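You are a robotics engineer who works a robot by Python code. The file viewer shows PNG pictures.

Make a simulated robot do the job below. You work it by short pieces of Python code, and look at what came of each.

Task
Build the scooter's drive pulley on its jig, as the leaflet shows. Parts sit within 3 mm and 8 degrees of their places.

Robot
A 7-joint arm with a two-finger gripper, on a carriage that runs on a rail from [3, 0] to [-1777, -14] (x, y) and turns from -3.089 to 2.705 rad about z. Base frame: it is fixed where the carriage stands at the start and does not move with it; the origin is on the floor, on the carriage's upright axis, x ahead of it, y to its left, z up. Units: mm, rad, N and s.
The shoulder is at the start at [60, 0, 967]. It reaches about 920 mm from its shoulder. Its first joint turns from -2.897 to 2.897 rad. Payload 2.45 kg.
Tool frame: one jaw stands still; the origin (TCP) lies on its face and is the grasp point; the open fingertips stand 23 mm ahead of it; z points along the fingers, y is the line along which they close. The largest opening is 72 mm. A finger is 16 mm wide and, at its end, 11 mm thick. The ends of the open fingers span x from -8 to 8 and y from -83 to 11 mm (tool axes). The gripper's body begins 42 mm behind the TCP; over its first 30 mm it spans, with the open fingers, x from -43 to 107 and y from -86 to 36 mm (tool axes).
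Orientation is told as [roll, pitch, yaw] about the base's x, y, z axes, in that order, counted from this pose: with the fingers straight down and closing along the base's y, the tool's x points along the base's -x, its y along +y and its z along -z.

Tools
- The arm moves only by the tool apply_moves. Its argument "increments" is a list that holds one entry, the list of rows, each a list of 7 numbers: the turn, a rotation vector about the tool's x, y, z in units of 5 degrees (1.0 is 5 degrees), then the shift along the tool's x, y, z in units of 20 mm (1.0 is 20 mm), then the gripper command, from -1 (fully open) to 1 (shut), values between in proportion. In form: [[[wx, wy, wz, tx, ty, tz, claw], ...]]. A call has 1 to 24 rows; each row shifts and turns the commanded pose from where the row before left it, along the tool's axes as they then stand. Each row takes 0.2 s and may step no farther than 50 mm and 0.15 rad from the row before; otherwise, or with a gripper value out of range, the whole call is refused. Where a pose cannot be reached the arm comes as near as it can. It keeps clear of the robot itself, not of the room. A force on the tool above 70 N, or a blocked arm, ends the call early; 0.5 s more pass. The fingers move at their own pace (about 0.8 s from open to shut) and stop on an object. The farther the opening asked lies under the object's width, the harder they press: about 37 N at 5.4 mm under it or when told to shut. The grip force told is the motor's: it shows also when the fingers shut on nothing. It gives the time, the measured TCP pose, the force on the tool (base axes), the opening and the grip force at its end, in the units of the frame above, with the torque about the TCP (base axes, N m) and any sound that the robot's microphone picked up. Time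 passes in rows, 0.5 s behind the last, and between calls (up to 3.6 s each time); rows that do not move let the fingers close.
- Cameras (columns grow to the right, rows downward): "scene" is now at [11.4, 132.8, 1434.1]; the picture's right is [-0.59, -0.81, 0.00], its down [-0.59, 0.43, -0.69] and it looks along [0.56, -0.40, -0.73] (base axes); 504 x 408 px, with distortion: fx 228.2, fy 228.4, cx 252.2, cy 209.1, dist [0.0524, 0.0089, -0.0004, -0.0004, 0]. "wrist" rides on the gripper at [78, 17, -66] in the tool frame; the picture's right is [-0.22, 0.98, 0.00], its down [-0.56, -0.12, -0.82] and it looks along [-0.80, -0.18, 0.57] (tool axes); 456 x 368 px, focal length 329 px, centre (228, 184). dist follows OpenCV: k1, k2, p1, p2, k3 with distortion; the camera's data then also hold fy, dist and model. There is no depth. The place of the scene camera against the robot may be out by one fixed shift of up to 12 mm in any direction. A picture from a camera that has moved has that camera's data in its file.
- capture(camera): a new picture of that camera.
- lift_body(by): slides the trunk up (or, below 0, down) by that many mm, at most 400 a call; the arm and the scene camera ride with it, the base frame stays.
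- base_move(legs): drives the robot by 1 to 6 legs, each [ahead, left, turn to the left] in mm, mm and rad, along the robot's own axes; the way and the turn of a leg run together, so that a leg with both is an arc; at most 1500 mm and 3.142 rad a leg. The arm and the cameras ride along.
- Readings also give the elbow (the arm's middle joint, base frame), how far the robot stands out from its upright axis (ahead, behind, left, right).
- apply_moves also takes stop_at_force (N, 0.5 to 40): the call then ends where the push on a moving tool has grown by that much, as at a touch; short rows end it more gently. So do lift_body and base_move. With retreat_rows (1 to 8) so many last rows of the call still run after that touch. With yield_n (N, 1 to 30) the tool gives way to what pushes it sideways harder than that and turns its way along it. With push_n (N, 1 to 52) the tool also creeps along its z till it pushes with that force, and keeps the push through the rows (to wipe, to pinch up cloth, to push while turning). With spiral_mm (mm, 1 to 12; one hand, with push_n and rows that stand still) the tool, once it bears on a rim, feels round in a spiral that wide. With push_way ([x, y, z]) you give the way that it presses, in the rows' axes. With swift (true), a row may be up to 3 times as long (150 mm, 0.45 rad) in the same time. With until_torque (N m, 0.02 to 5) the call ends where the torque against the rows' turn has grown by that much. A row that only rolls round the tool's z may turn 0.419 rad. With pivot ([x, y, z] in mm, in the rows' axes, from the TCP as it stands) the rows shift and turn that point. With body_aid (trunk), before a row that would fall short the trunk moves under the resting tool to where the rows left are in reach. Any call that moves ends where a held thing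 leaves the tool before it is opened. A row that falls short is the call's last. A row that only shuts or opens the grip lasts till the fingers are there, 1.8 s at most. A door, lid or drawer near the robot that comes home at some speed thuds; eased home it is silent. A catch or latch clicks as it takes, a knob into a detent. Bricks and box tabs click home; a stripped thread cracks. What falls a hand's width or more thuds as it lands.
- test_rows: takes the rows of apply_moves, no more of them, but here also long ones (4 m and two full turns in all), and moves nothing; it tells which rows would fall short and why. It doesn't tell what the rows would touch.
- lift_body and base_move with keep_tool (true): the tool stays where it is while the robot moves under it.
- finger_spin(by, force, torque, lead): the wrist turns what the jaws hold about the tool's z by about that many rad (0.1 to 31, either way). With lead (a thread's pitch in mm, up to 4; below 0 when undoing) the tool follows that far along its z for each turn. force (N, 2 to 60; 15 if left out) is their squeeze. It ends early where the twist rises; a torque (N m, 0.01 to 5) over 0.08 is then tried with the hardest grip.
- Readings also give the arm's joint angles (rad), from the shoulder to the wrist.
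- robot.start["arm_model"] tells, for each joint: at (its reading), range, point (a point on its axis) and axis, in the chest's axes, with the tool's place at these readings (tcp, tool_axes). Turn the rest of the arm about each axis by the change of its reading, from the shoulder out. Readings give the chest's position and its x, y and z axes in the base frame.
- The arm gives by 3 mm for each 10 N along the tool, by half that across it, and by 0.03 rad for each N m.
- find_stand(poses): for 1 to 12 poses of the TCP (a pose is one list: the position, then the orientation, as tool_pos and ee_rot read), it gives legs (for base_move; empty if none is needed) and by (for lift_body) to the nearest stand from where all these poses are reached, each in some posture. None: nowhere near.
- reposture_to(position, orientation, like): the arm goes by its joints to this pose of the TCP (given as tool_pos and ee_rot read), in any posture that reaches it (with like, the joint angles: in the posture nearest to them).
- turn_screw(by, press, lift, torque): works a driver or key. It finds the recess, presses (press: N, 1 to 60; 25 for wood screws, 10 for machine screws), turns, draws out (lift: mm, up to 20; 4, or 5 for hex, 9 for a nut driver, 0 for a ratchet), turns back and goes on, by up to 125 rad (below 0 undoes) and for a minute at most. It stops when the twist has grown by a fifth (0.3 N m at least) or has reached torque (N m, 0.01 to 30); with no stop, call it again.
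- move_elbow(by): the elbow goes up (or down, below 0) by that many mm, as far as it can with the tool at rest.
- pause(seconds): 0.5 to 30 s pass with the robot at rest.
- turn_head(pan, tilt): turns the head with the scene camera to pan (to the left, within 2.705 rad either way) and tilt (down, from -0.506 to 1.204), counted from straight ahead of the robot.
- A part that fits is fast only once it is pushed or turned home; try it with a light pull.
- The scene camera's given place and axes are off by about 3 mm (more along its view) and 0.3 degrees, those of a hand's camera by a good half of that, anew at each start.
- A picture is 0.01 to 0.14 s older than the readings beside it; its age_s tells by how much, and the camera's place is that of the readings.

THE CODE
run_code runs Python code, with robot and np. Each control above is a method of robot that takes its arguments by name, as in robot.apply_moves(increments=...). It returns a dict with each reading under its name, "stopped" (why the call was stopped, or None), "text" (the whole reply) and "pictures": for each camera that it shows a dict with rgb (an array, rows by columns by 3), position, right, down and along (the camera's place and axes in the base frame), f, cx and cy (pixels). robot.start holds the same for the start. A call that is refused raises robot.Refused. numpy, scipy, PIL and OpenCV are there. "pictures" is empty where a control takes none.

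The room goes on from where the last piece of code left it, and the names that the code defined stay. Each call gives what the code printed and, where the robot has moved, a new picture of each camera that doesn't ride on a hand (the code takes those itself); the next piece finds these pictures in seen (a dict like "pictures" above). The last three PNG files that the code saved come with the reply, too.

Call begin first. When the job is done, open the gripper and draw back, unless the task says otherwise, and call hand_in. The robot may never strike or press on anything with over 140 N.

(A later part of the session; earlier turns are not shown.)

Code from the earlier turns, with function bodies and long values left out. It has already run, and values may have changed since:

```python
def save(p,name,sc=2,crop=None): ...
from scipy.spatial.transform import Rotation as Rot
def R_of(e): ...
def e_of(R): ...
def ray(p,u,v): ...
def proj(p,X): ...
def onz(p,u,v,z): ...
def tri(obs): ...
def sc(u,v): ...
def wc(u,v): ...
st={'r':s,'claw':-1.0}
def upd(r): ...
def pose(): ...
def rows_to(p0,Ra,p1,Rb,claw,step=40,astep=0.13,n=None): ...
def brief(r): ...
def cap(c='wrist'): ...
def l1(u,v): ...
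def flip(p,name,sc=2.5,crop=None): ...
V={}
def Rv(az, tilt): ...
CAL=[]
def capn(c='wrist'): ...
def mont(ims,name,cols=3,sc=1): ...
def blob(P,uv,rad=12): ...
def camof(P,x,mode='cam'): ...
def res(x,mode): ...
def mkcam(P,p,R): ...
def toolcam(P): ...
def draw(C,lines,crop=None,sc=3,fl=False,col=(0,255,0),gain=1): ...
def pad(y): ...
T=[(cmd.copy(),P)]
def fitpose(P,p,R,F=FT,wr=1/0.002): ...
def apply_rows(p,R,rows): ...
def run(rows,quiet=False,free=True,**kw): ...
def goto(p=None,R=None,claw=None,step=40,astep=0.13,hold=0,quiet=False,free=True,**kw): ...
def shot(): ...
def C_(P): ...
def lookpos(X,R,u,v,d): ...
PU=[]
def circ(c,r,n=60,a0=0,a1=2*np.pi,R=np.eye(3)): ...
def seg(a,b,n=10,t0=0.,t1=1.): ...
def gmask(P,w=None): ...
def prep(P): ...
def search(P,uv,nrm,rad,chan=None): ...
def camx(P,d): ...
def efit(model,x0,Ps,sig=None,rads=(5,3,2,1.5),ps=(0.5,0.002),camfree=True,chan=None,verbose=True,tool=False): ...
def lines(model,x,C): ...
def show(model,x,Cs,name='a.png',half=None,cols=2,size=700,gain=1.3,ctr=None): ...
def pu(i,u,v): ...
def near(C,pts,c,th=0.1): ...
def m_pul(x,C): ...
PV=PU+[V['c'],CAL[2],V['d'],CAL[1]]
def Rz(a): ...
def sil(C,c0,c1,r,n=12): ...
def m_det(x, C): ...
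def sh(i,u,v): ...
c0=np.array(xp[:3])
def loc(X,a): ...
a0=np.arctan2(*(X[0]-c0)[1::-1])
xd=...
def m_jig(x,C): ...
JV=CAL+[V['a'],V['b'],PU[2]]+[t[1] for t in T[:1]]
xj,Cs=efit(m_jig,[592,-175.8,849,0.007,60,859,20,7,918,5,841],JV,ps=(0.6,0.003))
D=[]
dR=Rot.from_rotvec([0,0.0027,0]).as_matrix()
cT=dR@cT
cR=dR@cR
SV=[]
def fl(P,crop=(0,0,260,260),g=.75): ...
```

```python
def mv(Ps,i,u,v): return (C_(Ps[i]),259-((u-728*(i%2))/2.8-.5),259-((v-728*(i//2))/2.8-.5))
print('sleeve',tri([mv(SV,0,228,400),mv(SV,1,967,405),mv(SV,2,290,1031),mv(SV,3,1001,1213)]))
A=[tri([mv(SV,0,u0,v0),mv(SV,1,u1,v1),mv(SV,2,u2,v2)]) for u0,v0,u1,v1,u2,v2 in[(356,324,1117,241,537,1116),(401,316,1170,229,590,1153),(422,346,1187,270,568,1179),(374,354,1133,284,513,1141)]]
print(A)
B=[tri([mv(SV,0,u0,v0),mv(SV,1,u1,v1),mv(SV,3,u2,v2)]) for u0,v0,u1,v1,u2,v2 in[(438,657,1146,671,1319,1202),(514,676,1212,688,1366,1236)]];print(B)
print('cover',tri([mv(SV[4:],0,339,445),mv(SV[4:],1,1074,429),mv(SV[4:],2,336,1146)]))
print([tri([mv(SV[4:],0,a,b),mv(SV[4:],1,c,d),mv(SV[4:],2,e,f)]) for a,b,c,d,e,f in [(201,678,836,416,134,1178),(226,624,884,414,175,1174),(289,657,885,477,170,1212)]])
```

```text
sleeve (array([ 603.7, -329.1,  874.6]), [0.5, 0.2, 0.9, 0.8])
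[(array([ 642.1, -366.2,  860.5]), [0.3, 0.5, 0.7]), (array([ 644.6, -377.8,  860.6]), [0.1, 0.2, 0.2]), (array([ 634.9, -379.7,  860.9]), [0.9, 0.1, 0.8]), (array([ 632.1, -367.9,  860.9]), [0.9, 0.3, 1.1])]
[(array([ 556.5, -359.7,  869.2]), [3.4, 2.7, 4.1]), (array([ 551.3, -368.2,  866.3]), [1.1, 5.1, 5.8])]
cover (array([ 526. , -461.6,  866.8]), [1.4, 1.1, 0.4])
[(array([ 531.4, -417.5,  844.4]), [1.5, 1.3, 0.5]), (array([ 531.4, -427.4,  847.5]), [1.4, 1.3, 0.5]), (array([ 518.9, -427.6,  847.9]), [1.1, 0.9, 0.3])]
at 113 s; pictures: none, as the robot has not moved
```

```python
def slide_curves(C,c,R,hw,hd,sw,sd,h):
    # c: centre of top face, local +x = side of the slot's opening, z up
    pts=np.array([[-hd,-hw],[hd,-hw],[hd,-sw],[hd-sd,-sw],[hd-sd,sw],[hd,sw],[hd,hw],[-hd,hw]]); L=[]
    cam=R.T@(C['position']-c); W=lambda p:p@R.T+c
    face=[]
    for k in range(8):
        a,b=pts[k],pts[(k+1)%8]; n=np.array([b[1]-a[1],a[0]-b[0]]); f=(cam[:2]-a)@n>0; face.append(f)
        L.append(W(seg([*a,0],[*b,0],6 if k in(0,6,7) else 4,.15,.85)))
        if k not in(2,3,4): L.append((W(seg([*a,-h],[*b,-h],4,.2,.8)),f and k not in(7,)))
    for k in(0,1,6,7):
        L.append((W(seg([*pts[k],0],[*pts[k],-h],8,.12,.75)),face[k] or face[k-1]))
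    return L
def sleeve_curves(C,c,R,ro,ri,h):
    ax=R[:,2]
    return sil(C,c-ax*3,c-ax*(h-3),ro)+[circ(c-ax*1.2,ri,30,R=R),circ(c-ax*1.2,ro,40,R=R),(circ(c-ax*h,ro-.5,40,R=R),near(C,circ(c-ax*h,ro,40,R=R),c-ax*h,0.5))]
def m_ss(x,C):
    sx,sy,sz,ro,ri,h,ax,ay,aa,bx,by,ba,zt,hw,hd,sw,sd,hh=x
    return sleeve_curves(C,np.array([sx,sy,sz]),np.eye(3),ro,ri,h)+slide_curves(C,np.array([ax,ay,zt]),Rz(aa),hw,hd,sw,sd,hh)+slide_curves(C,np.array([bx,by,zt]),Rz(ba),hw,hd,sw,sd,hh)
def fv(P,u,v,sc=3,crop=(456,290)): return (C_(P),crop[0]-1-(u/sc-.5),crop[1]-1-(v/sc-.5))
b=np.array([onz(*fv(V['a'],u,v),860.7) for u,v in[(923,659),(985,674),(977,730),(914,714)]]);print(b,b.mean(0))
SVs=SV[:4]+[V['a'],V['e'],CAL[5],CAL[7],V['f']]
xs,Cs=efit(m_ss,[603.7,-329.1,875,11.7,7.3,34,638.4,-372.9,0.23,*b.mean(0)[:2],np.pi-0.25,860.7,6,5.2,2,6,20],SVs,rads=(4,3,2,1.5))
print(efit.d[:,:3].round(1))
show(m_ss,xs,Cs[:4])
```

```text
[[ 560.27494197 -359.27865792  860.7       ]
 [ 557.24278484 -371.99665107  860.7       ]
 [ 546.33610264 -368.8735909   860.7       ]
 [ 549.41865842 -356.24443262  860.7       ]] [ 553.31812197 -364.09833313  860.7       ]
x [ 6.04320e+02 -3.29196e+02  8.74971e+02  1.19680e+01  6.99600e+00
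  3.31220e+01  6.38510e+02 -3.73077e+02  2.27000e-01  5.52789e+02
 -3.64595e+02  2.86100e+00  8.61294e+02  6.25900e+00  5.10500e+00
  1.66400e+00  6.23500e+00  1.79110e+01] 
sd [0.24  0.203 0.382 0.033 0.036 0.229 0.296 0.248 0.006 0.204 0.229 0.006
 0.412 0.03  0.027 0.041 0.065 0.162] med 0.2 n 1721
[[ 0.8  0.2  0.6]
 [ 0.5 -0.  -0.2]
 [-0.3 -0.1  0. ]
 [ 1.2 -0.3  0.6]
 [-0.2 -0.4  0. ]
 [-0.4 -0.4 -0.2]
 [-0.6  0.1  0.1]
 [-0.4  0.2 -0.3]
 [-0.6  0.6 -0.6]]
at 113 s; pictures: a.png
```

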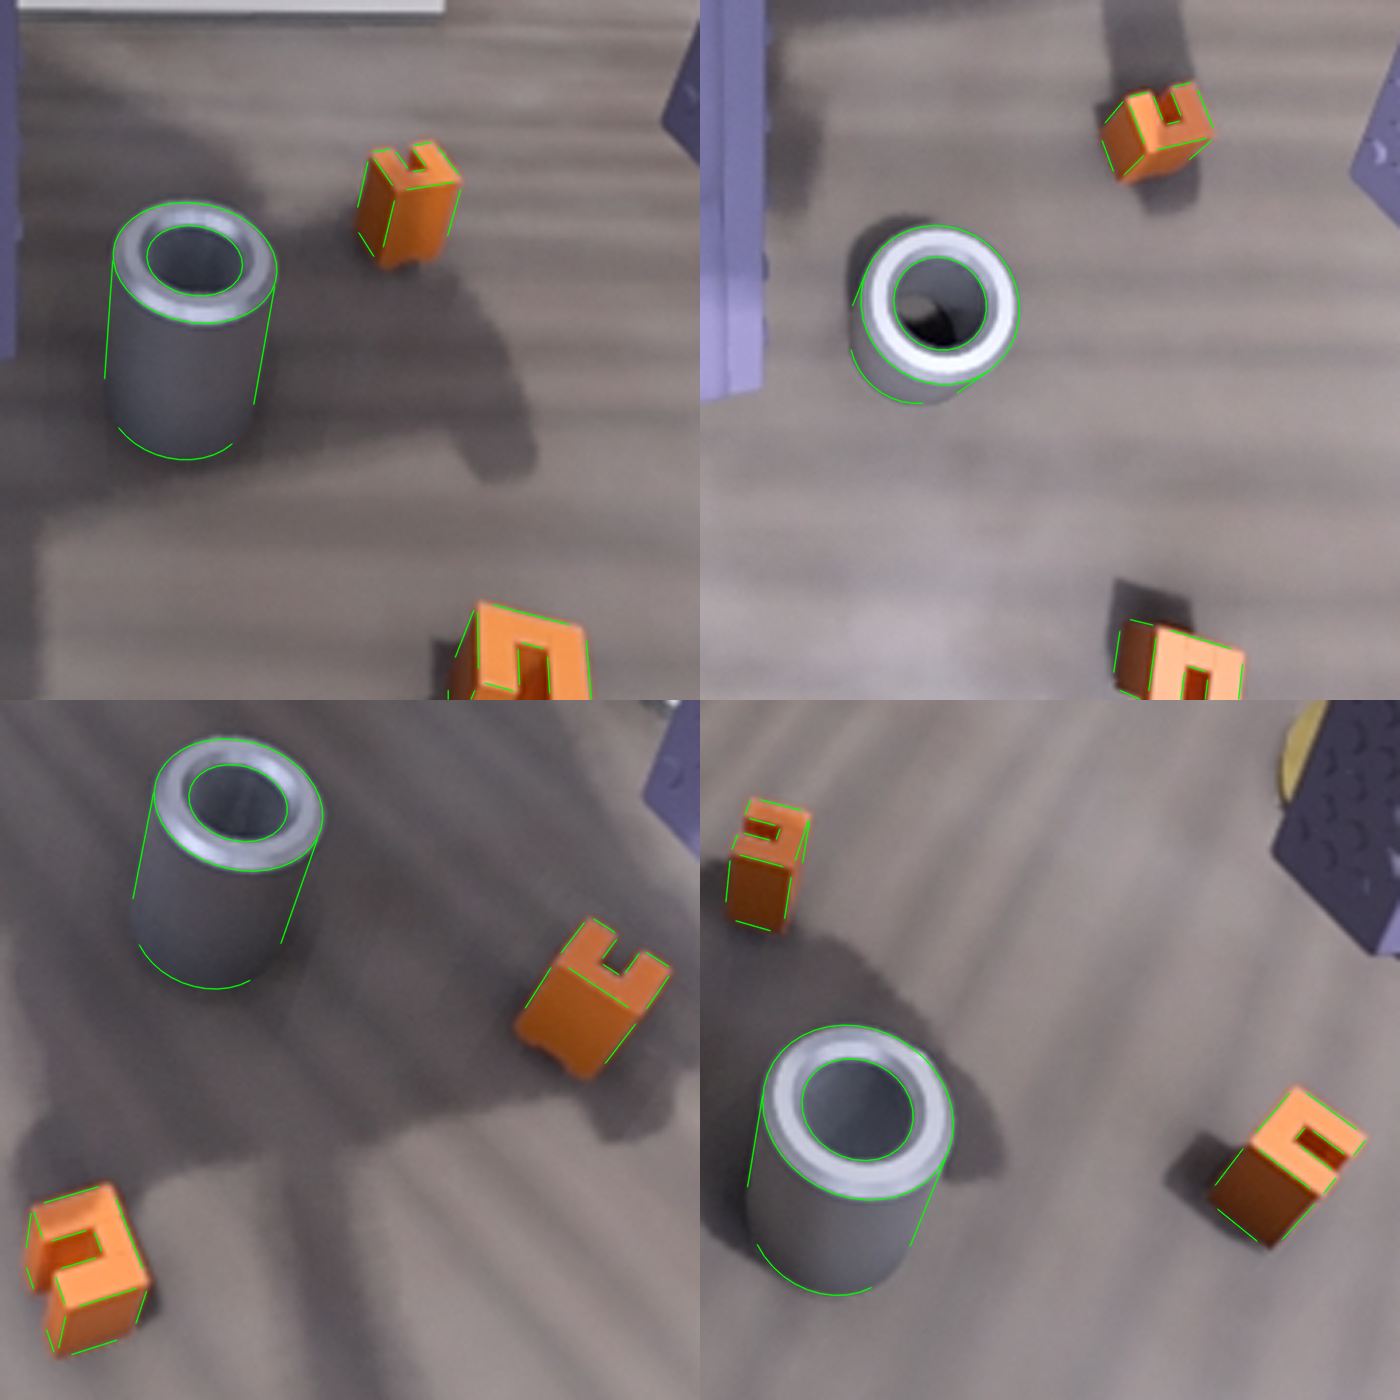

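```python
def cover_curves(C,c,R,rh,rb,ro,zo,nw,nr,zn):
    # c: centre of the hub's top; notches at local angles 0,120,240
    L=[circ(c,rb,30,R=R),circ(c-R[:,2]*.5,rh,40,R=R)]; a=np.arcsin(nw/ro); xo=ro*np.cos(a)
    for k in range(3):
        Rk=R@Rz(k*2*np.pi/3); W=lambda p:p@Rk.T+c
        L.append(W(circ([0,0,zo],ro,30,a+.03,2*np.pi/3-a-.03)))
        for s_ in(1,-1): L.append(W(seg([nr,s_*nw,zn],[xo,s_*nw,zo],7,.12,.88)))
        L.append(W(seg([nr,-nw,zn],[nr,nw,zn],8,.12,.88)))
    return L
def m_cov(x,C): return cover_curves(C,np.array(x[:3]),Rz(x[3]),*x[4:])
xc,Cs=efit(m_cov,[526,-461.6,866.8,np.radians(91.5),13,7.2,44.5,-22.5,6.5,34,-19],SV[4:]+[V['f'],CAL[9],V['a']])
print(np.degrees(xc[3]),efit.d[:,:3].round(1))
show(m_cov,xc,Cs[:4],'b.png')
RV=[]
for az,tilt,X,u,v,d in [(0,0.1,[449,-320,855],140,100,185),(0.9,0.2,[449,-300,855],140,100,185),(-0.9,0.2,[449,-220,855],140,100,185),(0,0.5,[449,-205,855],140,100,185),
    (0,0.1,[399,-71,850],140,100,175),(-1.0,0.3,[399,-71,850],140,100,170),(1.0,0.3,[399,-71,850],140,100,170)]:
    R=Rv(az,tilt); q=lookpos(X,R,u,v,d); print(q.round())
    if q[2]<935: q[2]=935
    goto([q[0],q[1],985],R,quiet=True); goto(q,R,quiet=True); RV.append(shot()); print((pose()[0]-st['cmd'][0]).round(1))
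    goto([q[0],q[1],985],R,quiet=True)
mont([fl(P) for P in RV[:4]],'a.png',2,2.8)
mont([fl(P) for P in RV[4:]],'c.png',2,2.8)
```

```text
x [ 526.348 -461.755  866.161    1.597   12.77     6.814   44.716  -22.395
    6.485   34.332  -18.162] 
sd [0.278 0.332 0.491 0.001 0.067 0.042 0.115 0.109 0.037 0.097 0.119] med 0.16 n 1091
91.51008910632731 [[ 1.2 -0.7  0. ]
 [-0.3  0.6 -0. ]
 [ 0.2 -0.1 -0.4]
 [-0.8  0.4  0. ]
 [-0.3  0.   0. ]
 [-0.  -0.3  0.3]]
[ 411. -270.  939.]
[ 0.   0.6 -0.4]
[ 392. -292.  942.]
[-0.1 -0.8 -0.2]
[ 470. -166.  942.]
[ 0.6  1.  -0.3]
[ 447. -155.  947.]
[-0.6 -0.5 -0.5]
[367. -24. 926.]
[-0.8  0.2 -0.1]
[430. -35. 926.]
[-0.1 -0.4  0.6]
[353. -58. 926.]
[ 0.3  0.4 -0.9]
at 143 s; pictures: scene, b.png, a.png, c.png
```

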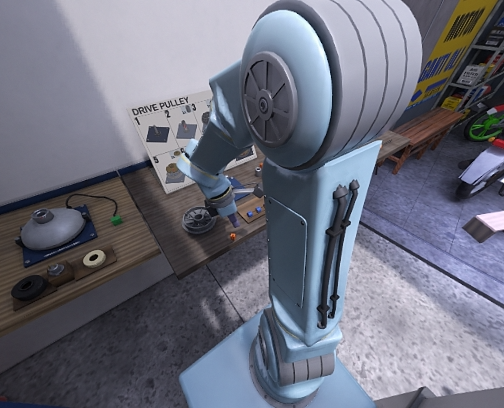

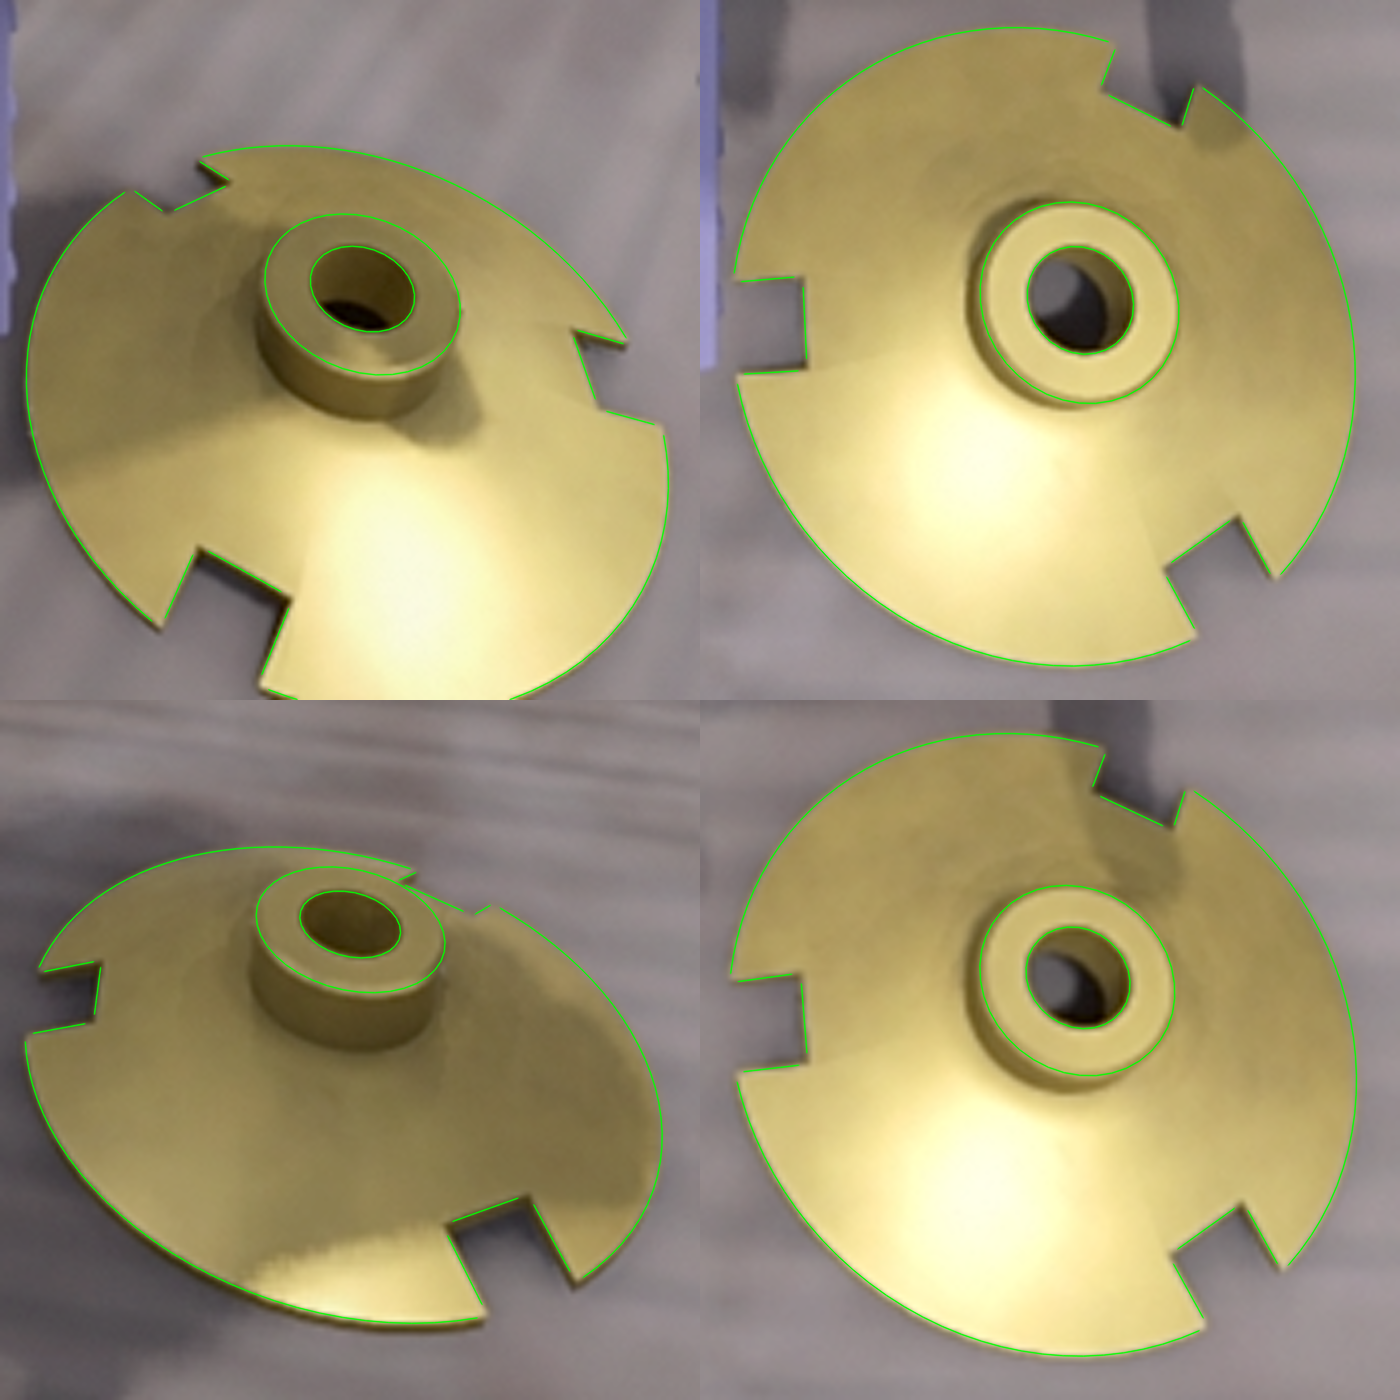

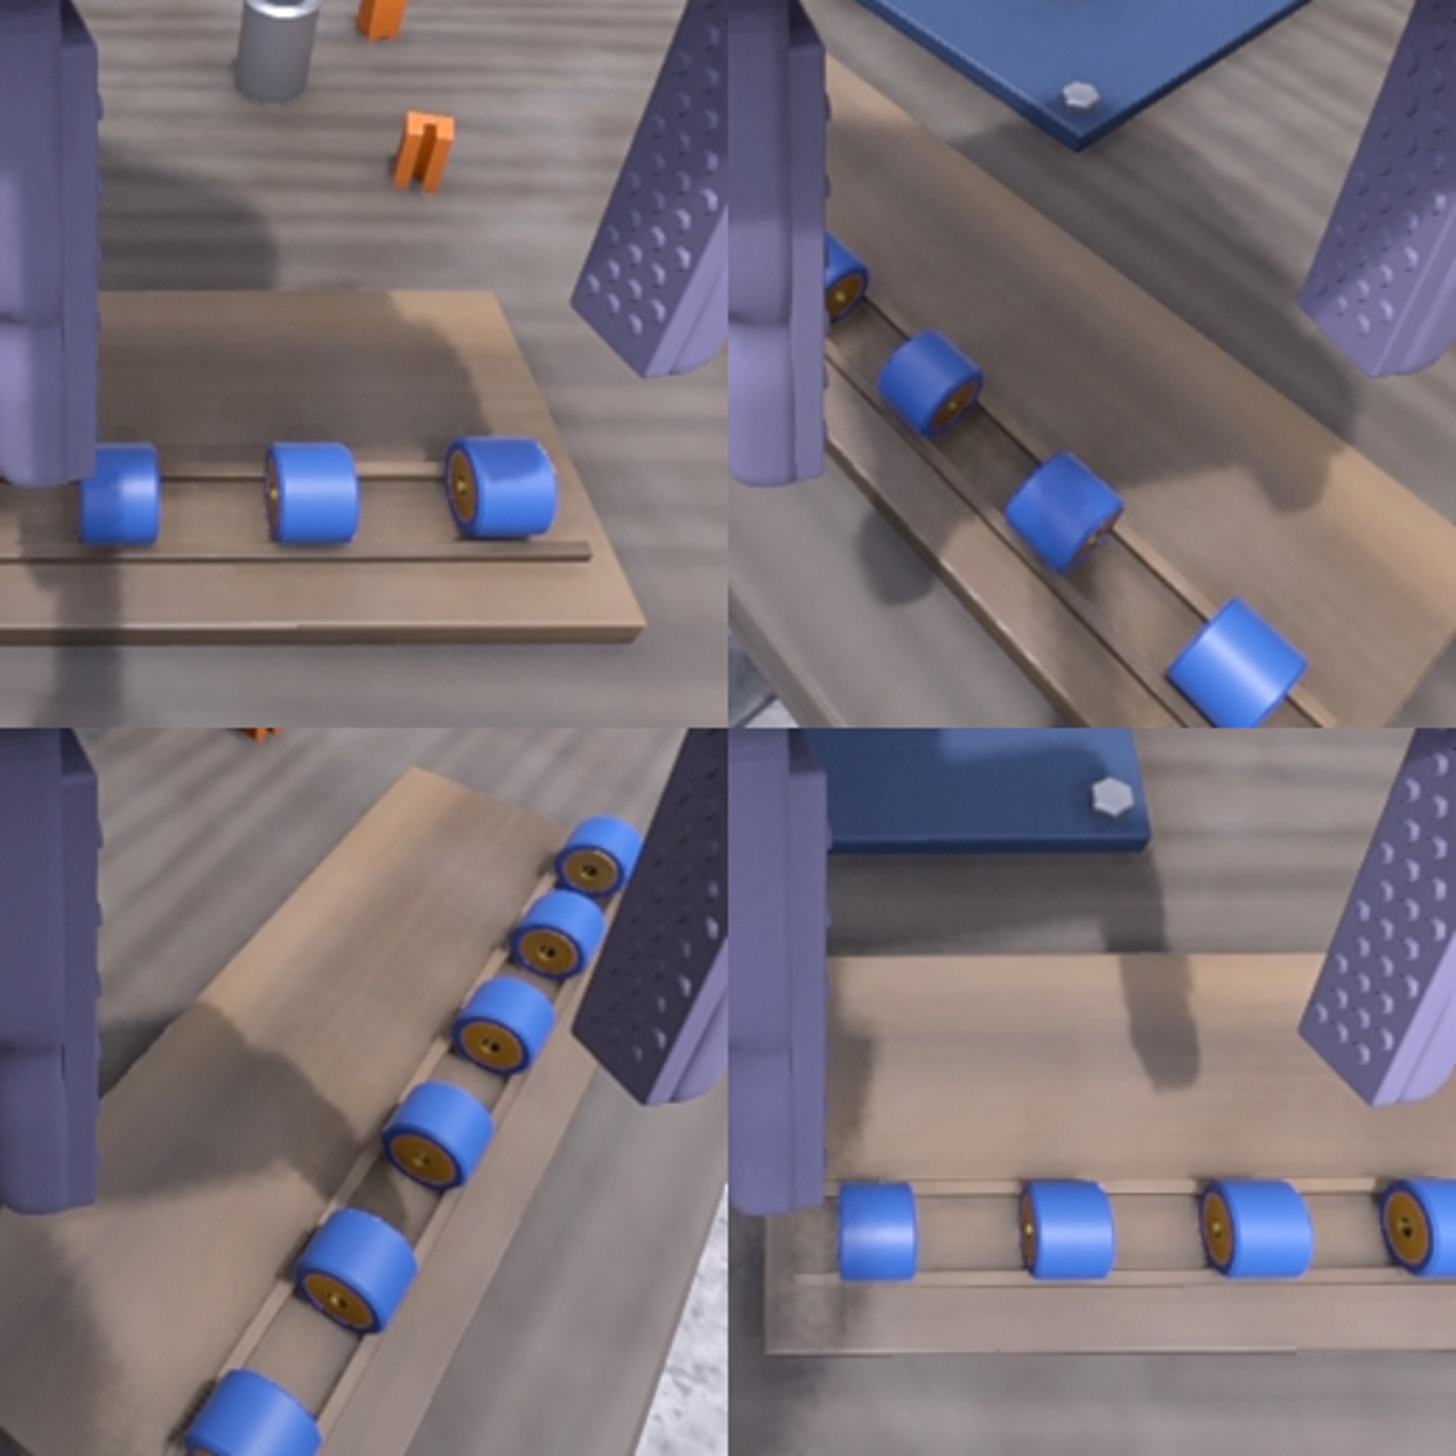

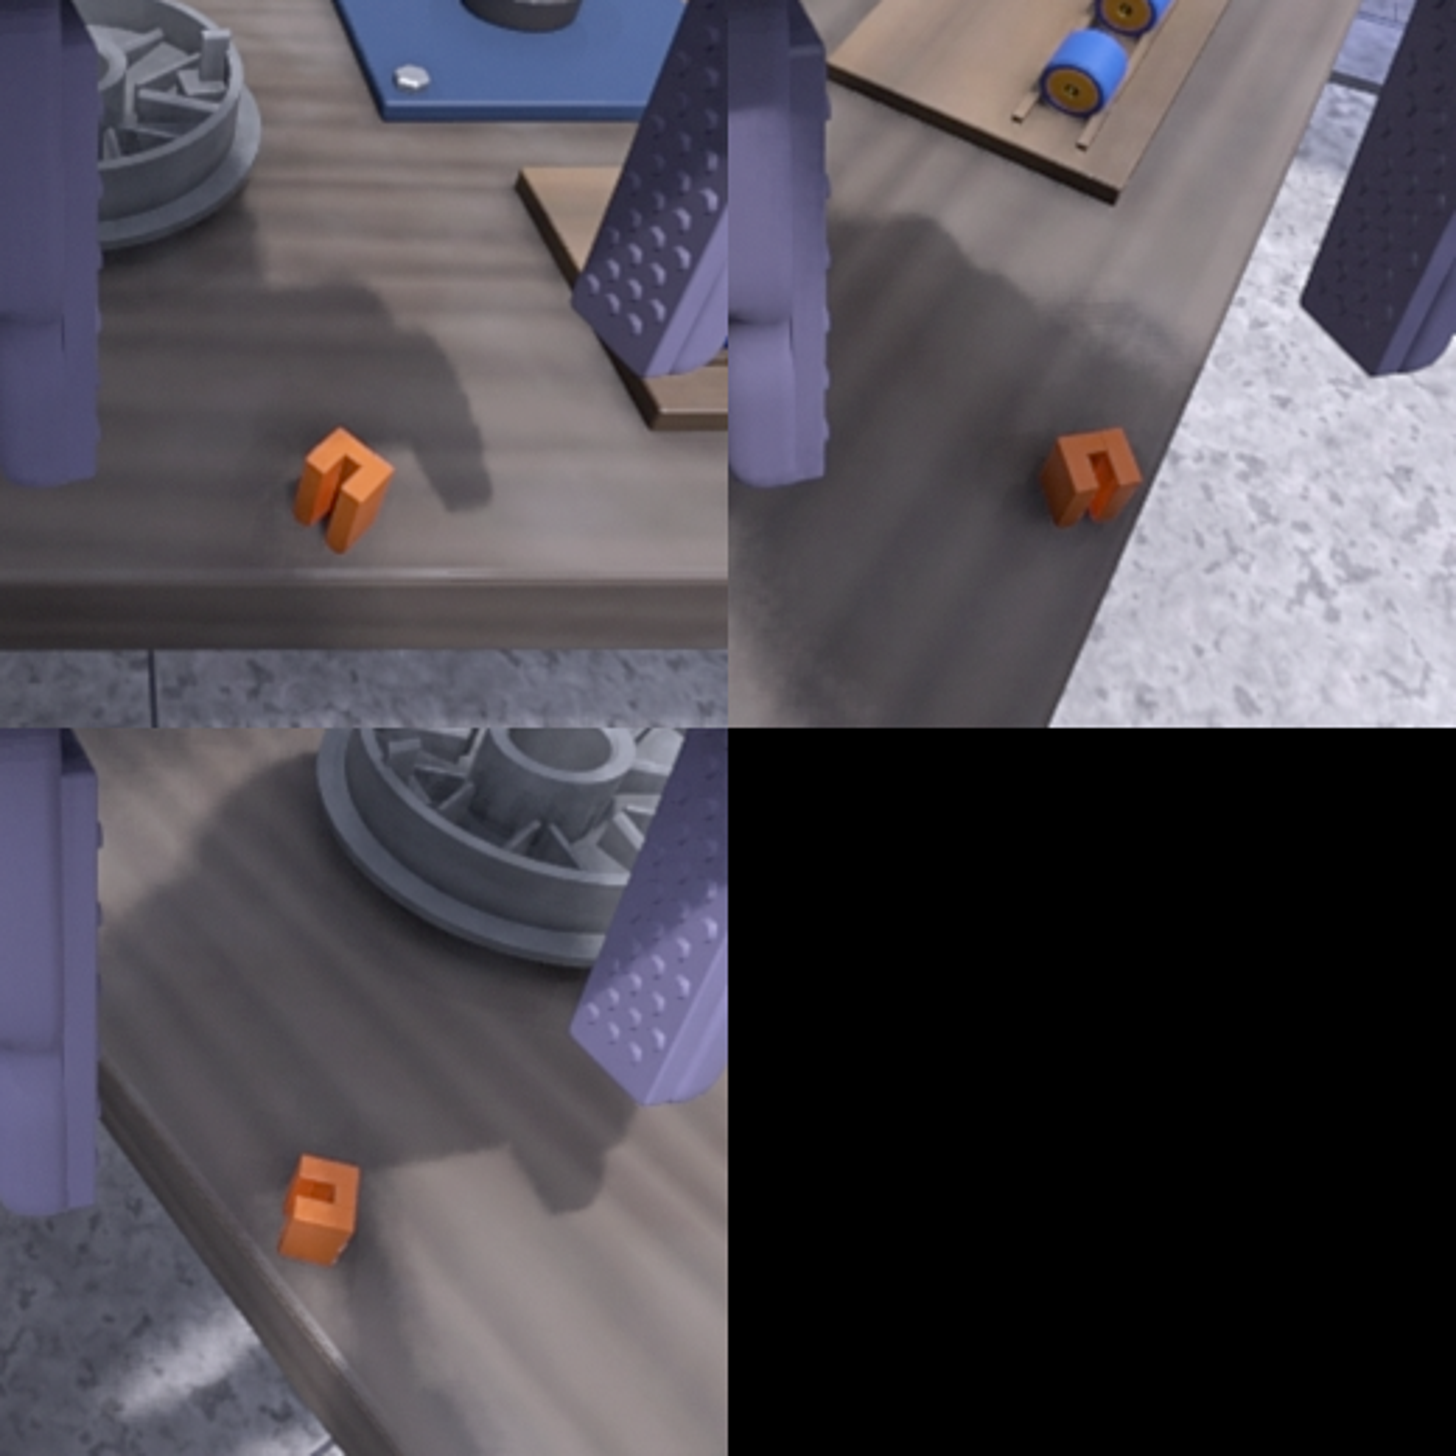

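```python
def roller_curves(C,c,ax,r,hl):
    c=np.array(c,float); ax=np.array(ax,float); L=sil(C,c-ax*(hl-1.5),c+ax*(hl-1.5),r,6)
    e1=np.cross(ax,[0.01,0.02,1.]) if abs(ax[2])<.9 else np.cross(ax,[1,0,0]); e1/=np.linalg.norm(e1); Rr=np.stack([e1,np.cross(ax,e1),ax],1)
    for s_ in(1,-1):
        cc=c+s_*ax*(hl-.25); p=circ(cc,r-.25,36,R=Rr)
        front=(C['position']-cc)@ax*s_>0; side=((p-cc)*(C['position']-p)).sum(1)>0
        L.append((p,~side if front else side))
    return L
def blue(P):
    if 'bl' not in P:
        im=P['sm']; P['bl']=(im[...,2]-im[...,0])*1.0
    return P['bl']
ys=[onz(*fv(V['e'],u,v),856) for u,v in[(340,579),(504,578),(668,577),(834,576),(998,575),(1158,570)]]; print(np.round(ys,1))
def m_rol(x,C):
    L=[]
    for k in range(6): L+=roller_curves(C,[x[3+3*k],x[4+3*k],x[0]],[-np.sin(x[5+3*k]),np.cos(x[5+3*k]),0],x[1],x[2])
    return L
xr,Cs=efit(m_rol,np.r_[856,9,7.5,np.ravel([[y[0],y[1],0] for y in ys])],RV[:4]+[V['e'],CAL[8],CAL[3]],chan=blue,sig=[3,1,1]+[3,3,.03]*6)
print(xr[3:].reshape(-1,3).round(2),efit.d[:,:3].round(1))
show(m_rol,xr,Cs[:4],'a.png',half=125)
b=np.array([onz(*mv(RV[4:],0,u,v),861.3) for u,v in[(341,428),(393,469),(359,503),(306,461)]]);print(b.mean(0))
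def m_sl(x,C): return slide_curves(C,np.array(x[:3]),Rz(x[3]),*xs[13:18])
x3,Cs=efit(m_sl,[*b.mean(0),np.radians(138)],RV[4:]+[V['d'],CAL[3]])
show(m_sl,x3,Cs[:4],'b.png',size=400)
```

```text
[[ 436.8 -164.7  856. ]
 [ 437.2 -201.2  856. ]
 [ 437.6 -237.8  856. ]
 [ 438.1 -274.9  856. ]
 [ 438.5 -311.6  856. ]
 [ 439.8 -347.8  856. ]]
x [ 8.59184e+02  8.64900e+00  6.40300e+00  4.35961e+02 -1.66776e+02
  1.80000e-02  4.36201e+02 -2.02732e+02  2.00000e-03  4.36402e+02
 -2.38495e+02  4.00000e-03  4.36633e+02 -2.75076e+02  8.00000e-03
  4.36957e+02 -3.10993e+02 -8.00000e-03  4.38539e+02 -3.46819e+02
 -3.00000e-03] 
sd [0.419 0.025 0.028 0.221 0.221 0.009 0.219 0.206 0.009 0.222 0.22  0.01
 0.228 0.247 0.009 0.238 0.289 0.01  0.253 0.346 0.009] med 0.28 n 1316
[[ 4.3596e+02 -1.6678e+02  2.0000e-02]
 [ 4.3620e+02 -2.0273e+02  0.0000e+00]
 [ 4.3640e+02 -2.3849e+02  0.0000e+00]
 [ 4.3663e+02 -2.7508e+02  1.0000e-02]
 [ 4.3696e+02 -3.1099e+02 -1.0000e-02]
 [ 4.3854e+02 -3.4682e+02 -0.0000e+00]] [[ 0.9  0.9  0.3]
 [ 0.2 -0.9  0.6]
 [-0.2  0.   0.2]
 [-0.6  0.5 -1. ]
 [-0.2 -0.6 -0.8]
 [ 0.5  0.1  0.6]
 [-0.5  0.1  0.1]]
[393.11125672 -72.36949016 861.3       ]
x [393.621 -72.25  861.09    2.313] 
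sd [0.276 0.271 0.466 0.006] med 0.2 n 359
at 143 s; pictures: a.png, b.png
```

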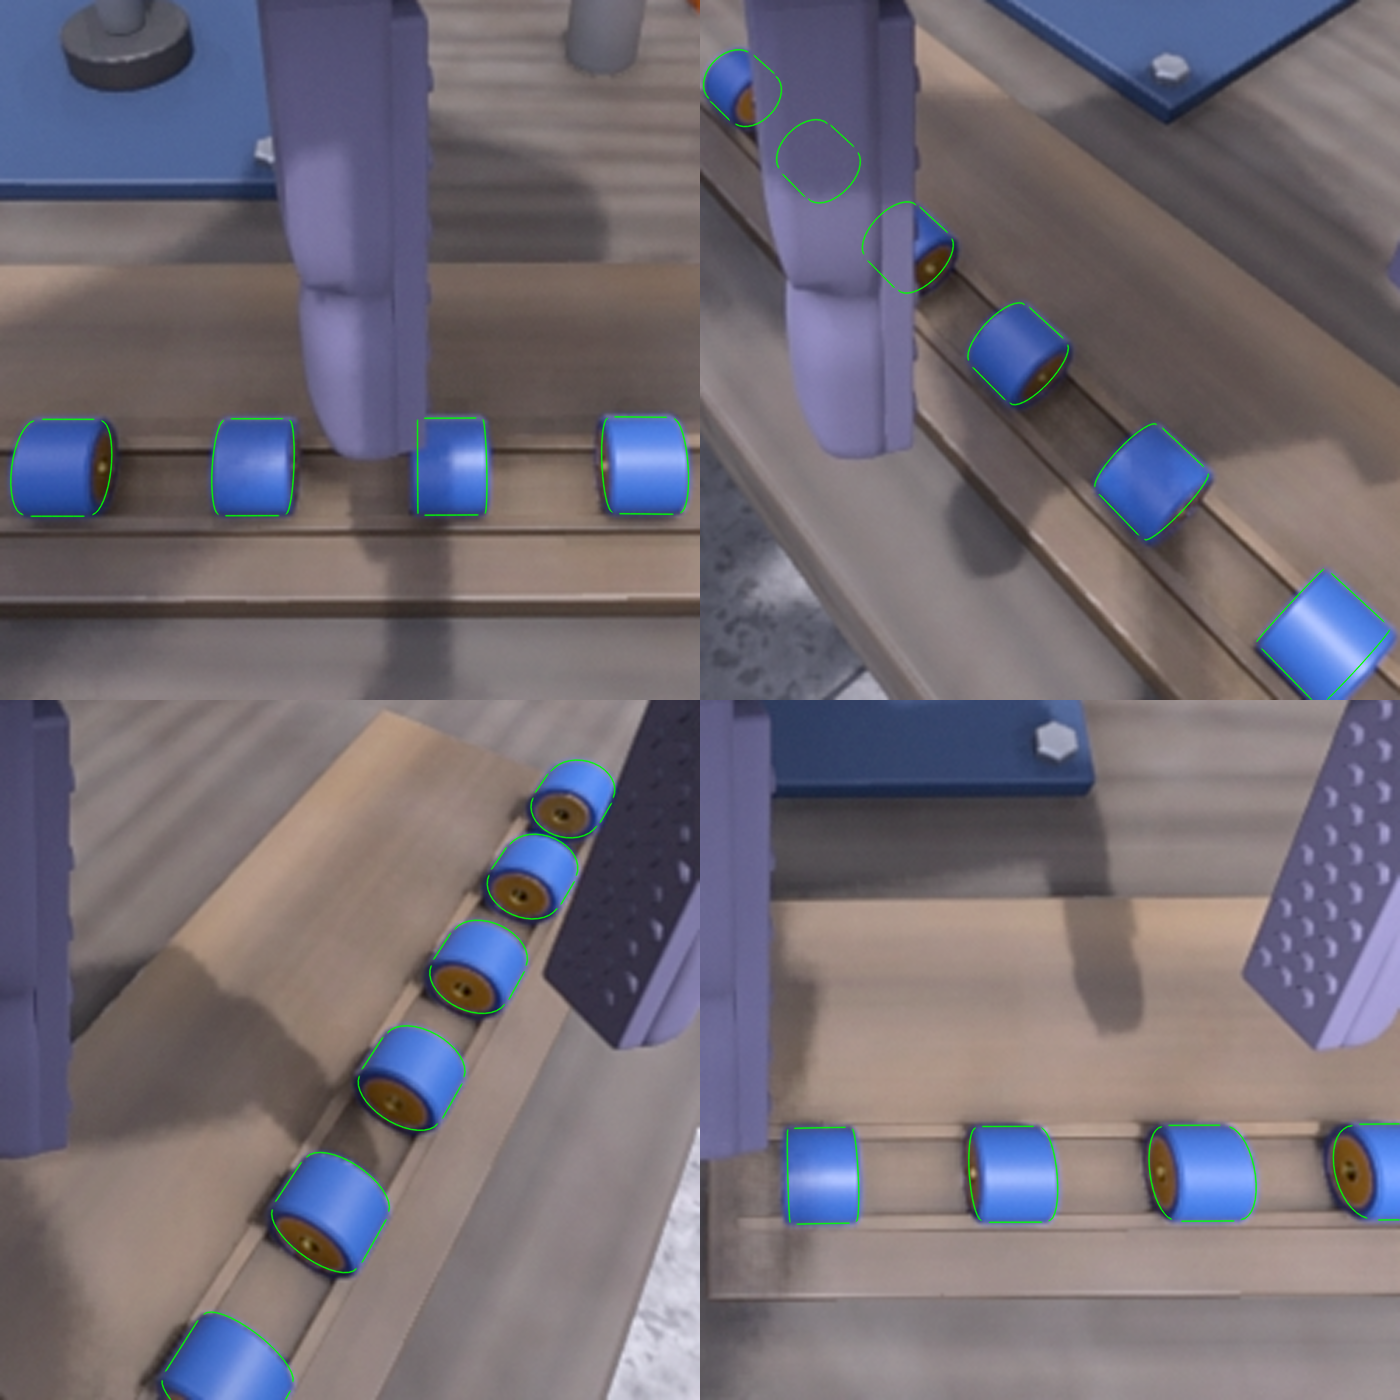

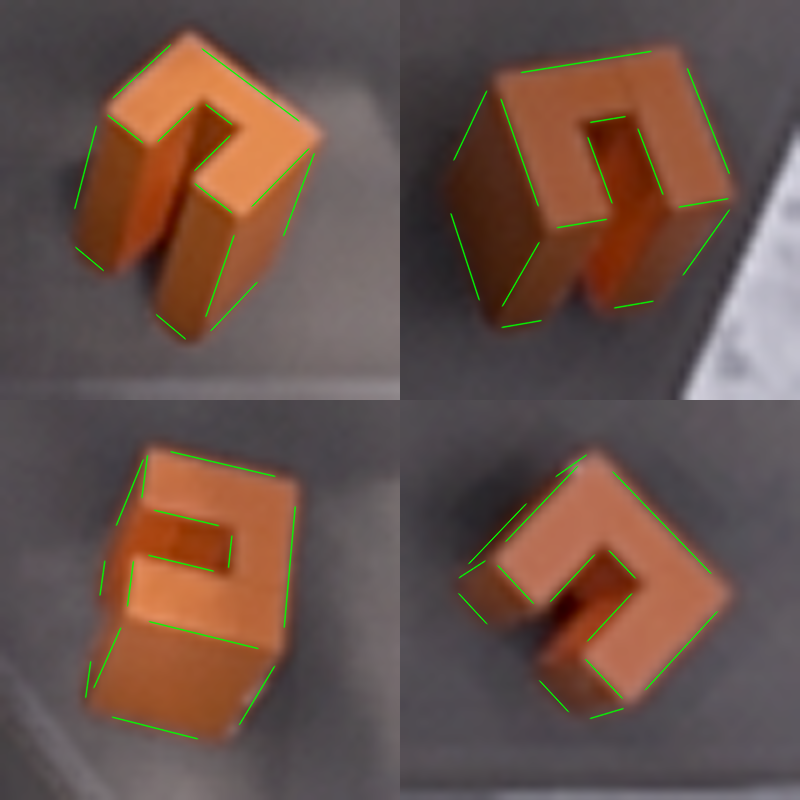

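```python
def cw(w): return float(np.clip(1-w/36,-1,1))
def Ry(yaw): return R_of([0,0,yaw])
def tcp_for(c,R,off):  # TCP place so that point c lies at 'off' in the tool frame
    return np.array(c,float)-R@np.array(off,float)
SL=np.array(xs[:3]); Rg=Ry(0)
goto([450,-150,990],Rg,quiet=True)
q=tcp_for(SL,Rg,[0,-15,5])
goto([q[0],q[1],990],Rg,claw=cw(38),quiet=True)
goto(q+[0,0,30],quiet=True); goto(q,step=10,stop_at_force=6)
P=shot()
def m_s1(x,C): return sleeve_curves(C,np.array(x[:3]),np.eye(3),*xs[3:6])
x1,Cs=efit(m_s1,SL,[P],sig=[3,3,.3],camfree=False)
print(P['est'][1].T@(x1-P['est'][0]))
show(m_s1,x1,Cs,'a.png',half=110,cols=1,size=900)
```

```text
pos [605.6, -314.9, 880.3] rot [-0.006, -0.002, 0.0] F [0.1, -0.9, -0.1] M [0.01, -0.02, 0.01] w 37.5 g 0.1 stop None
numpy/_core/fromnumeric.py:3860: RuntimeWarning: Mean of empty slice.
  return _methods._mean(a, axis=axis, dtype=dtype,
numpy/_core/_methods.py:144: RuntimeWarning: invalid value encountered in scalar divide
  ret = ret.dtype.type(ret / rcount)
x [ 604.382 -329.09   874.971] 
sd [2.635 1.745 0.3  ] med nan n 0
[  0.69266972 -14.71017079   5.35347505]
at 150 s; pictures: scene, a.png
```

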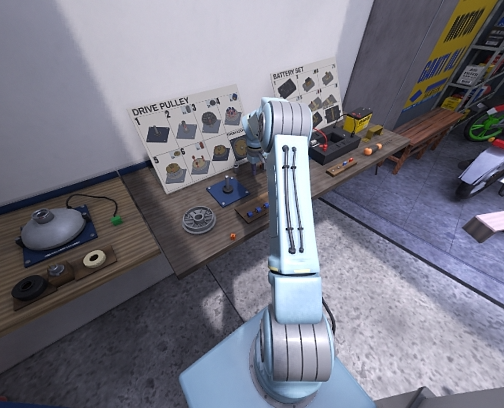

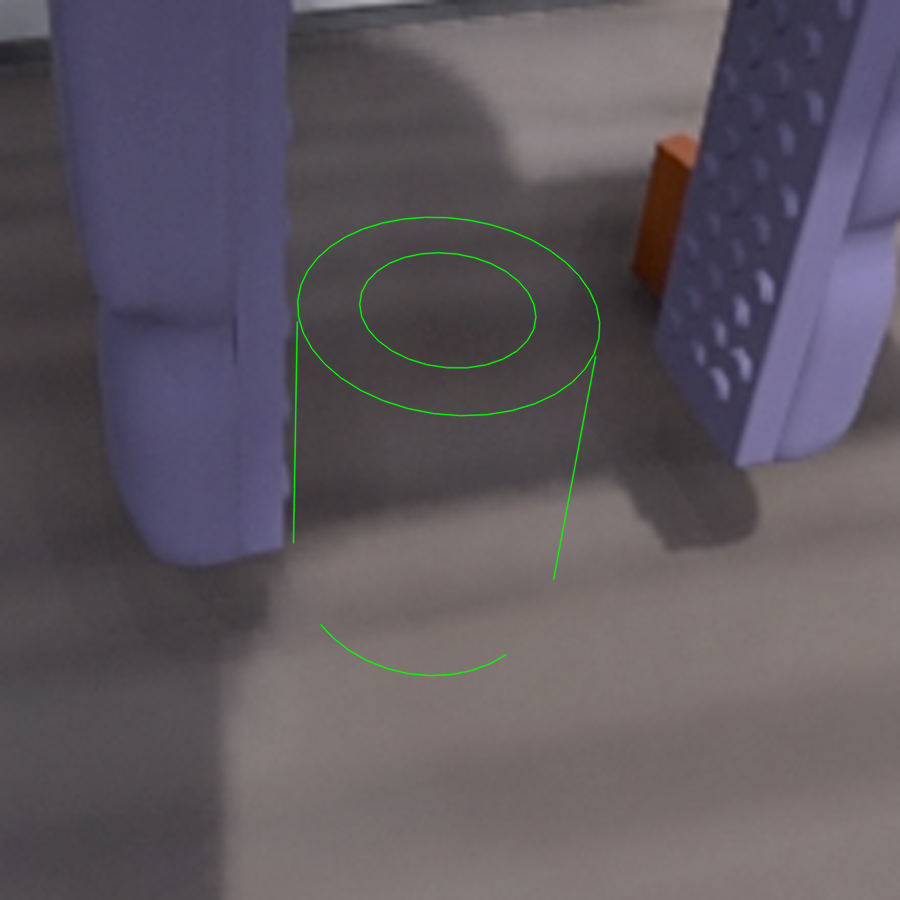

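```python
save(P['rgb'][::-1,::-1],'a.png',2.5)
save(seen['scene'],'b.png',6,(170,120,330,250))
print(st['r']['text'])
```

```text
clock: 150.4
tool_pos: [605.6, -314.4, 880.5]
ee_rot: [-0.006, -0.002, 0.0]
wrist_force: [-0.3, 0.0, 0.9]
mean force: [0.06, -0.34, -0.25]
moment: [-0.01, 0.0, 0.0]
gripper_width: 37.5
grasp_force: 0.1
joint angles: [0.609, 0.869, 0.168, 1.269, -0.48, 1.187, -0.745]
elbow: [336.3, -187.5, 1201.1]
trunk travel left (down, up): [-450.0, 140.0]
robot x, y, heading: [-2.2, -1.7, -0.001]
stands out: [669.0, 1988.0, 219.0, 391.0]
chest position: [-0.7, 0.2, 968.3]
chest axes: [[1.0, 0.0, 0.0], [0.0, 1.0, 0.0], [0.0, 0.0, 1.0]]
head pan, tilt: [-0.627, 0.813]
at 150 s; pictures: a.png, b.png
```

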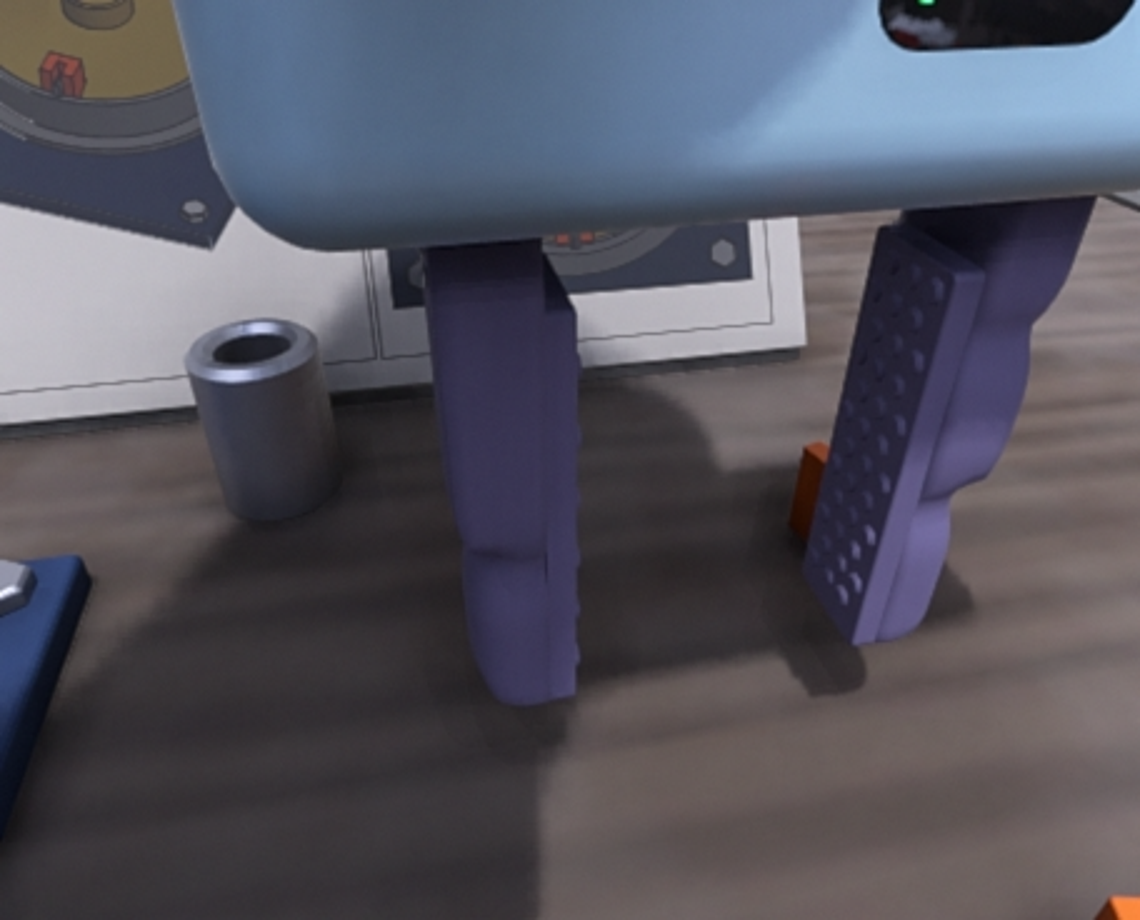

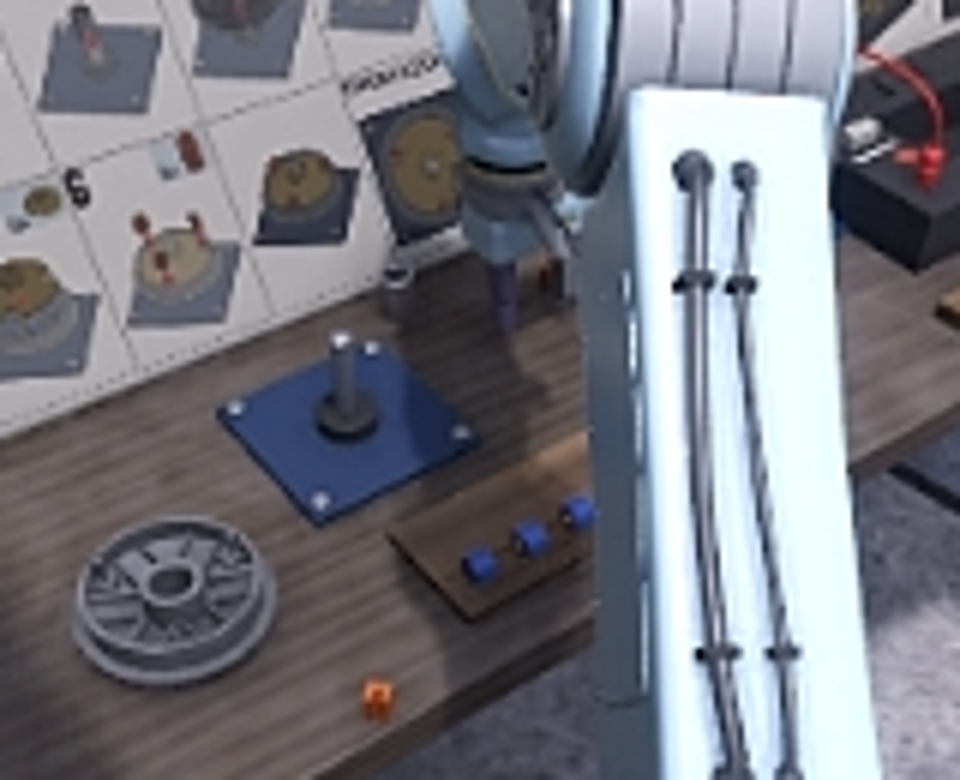

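```python
g=onz(C_(P),455-(253/2.5-.5),367-(348/2.5-.5),874.5); print(g)
goto(st['cmd'][0]+[0,0,70],step=20,quiet=True)
S2=[]
for az,tilt in[(0,0.15),(-0.7,0.15)]:
    R=Rv(az,tilt); q=lookpos(g-[0,0,15],R,160,100,185); print(q.round()); q[2]=max(q[2],955)
    goto(q,R,claw=-1,quiet=True); S2.append(shot())
x1,Cs=efit(m_s1,g,S2+[P],sig=[3,3,3])
show(m_s1,x1,Cs,'a.png',half=110,cols=3,size=480)
```

```text
[ 673.92183218 -270.10759971  874.5       ]
[ 641. -232.  945.]
[ 673. -219.  945.]
x [ 675.71  -269.31   874.413] 
sd [0.371 0.318 0.392] med 0.16 n 286
at 155 s; pictures: scene, a.png
```

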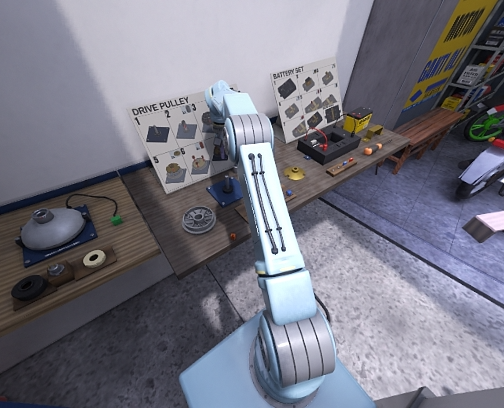

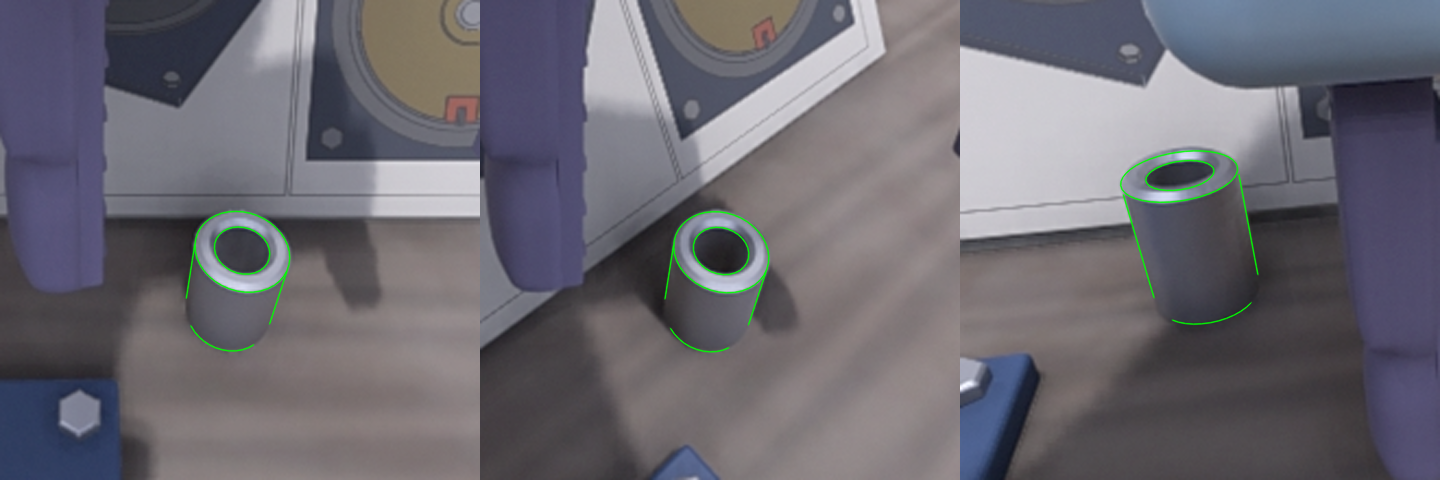

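```python
SL=np.array([x1[0],x1[1],874.8]); q=tcp_for(SL,Rg,[0,-15,5])
goto([q[0],q[1],955],Rg,claw=cw(38),quiet=True)
goto(q+[0,0,30],step=15,quiet=True); P1=shot()
x1,Cs1=efit(m_s1,SL,[P1],sig=[3,3,.3],camfree=False)
if np.linalg.norm(x1-SL)<2:
    goto(q,step=10,stop_at_force=6)
P=shot()
x1,Cs=efit(m_s1,SL,[P],sig=[3,3,.3],camfree=False)
print(P['est'][1].T@(x1-P['est'][0]))
show(m_s1,x1,Cs1+Cs,'a.png',half=110,cols=2,size=600)
```

```text
x [ 674.944 -269.107  875.109] 
sd [0.156 0.073 0.21 ] med 0.13 n 90
pos [675.6, -253.5, 878.4] rot [-0.001, 0.004, 0.002] F [-0.2, -0.3, -0.2] M [0.0, -0.02, 0.0] w 37.3 g 0.1 stop None
x [ 673.742 -268.464  874.82 ] 
sd [0.179 0.089 0.173] med 0.25 n 87
[  1.91677095 -14.67114361   4.27529526]
at 161 s; pictures: scene, a.png
```

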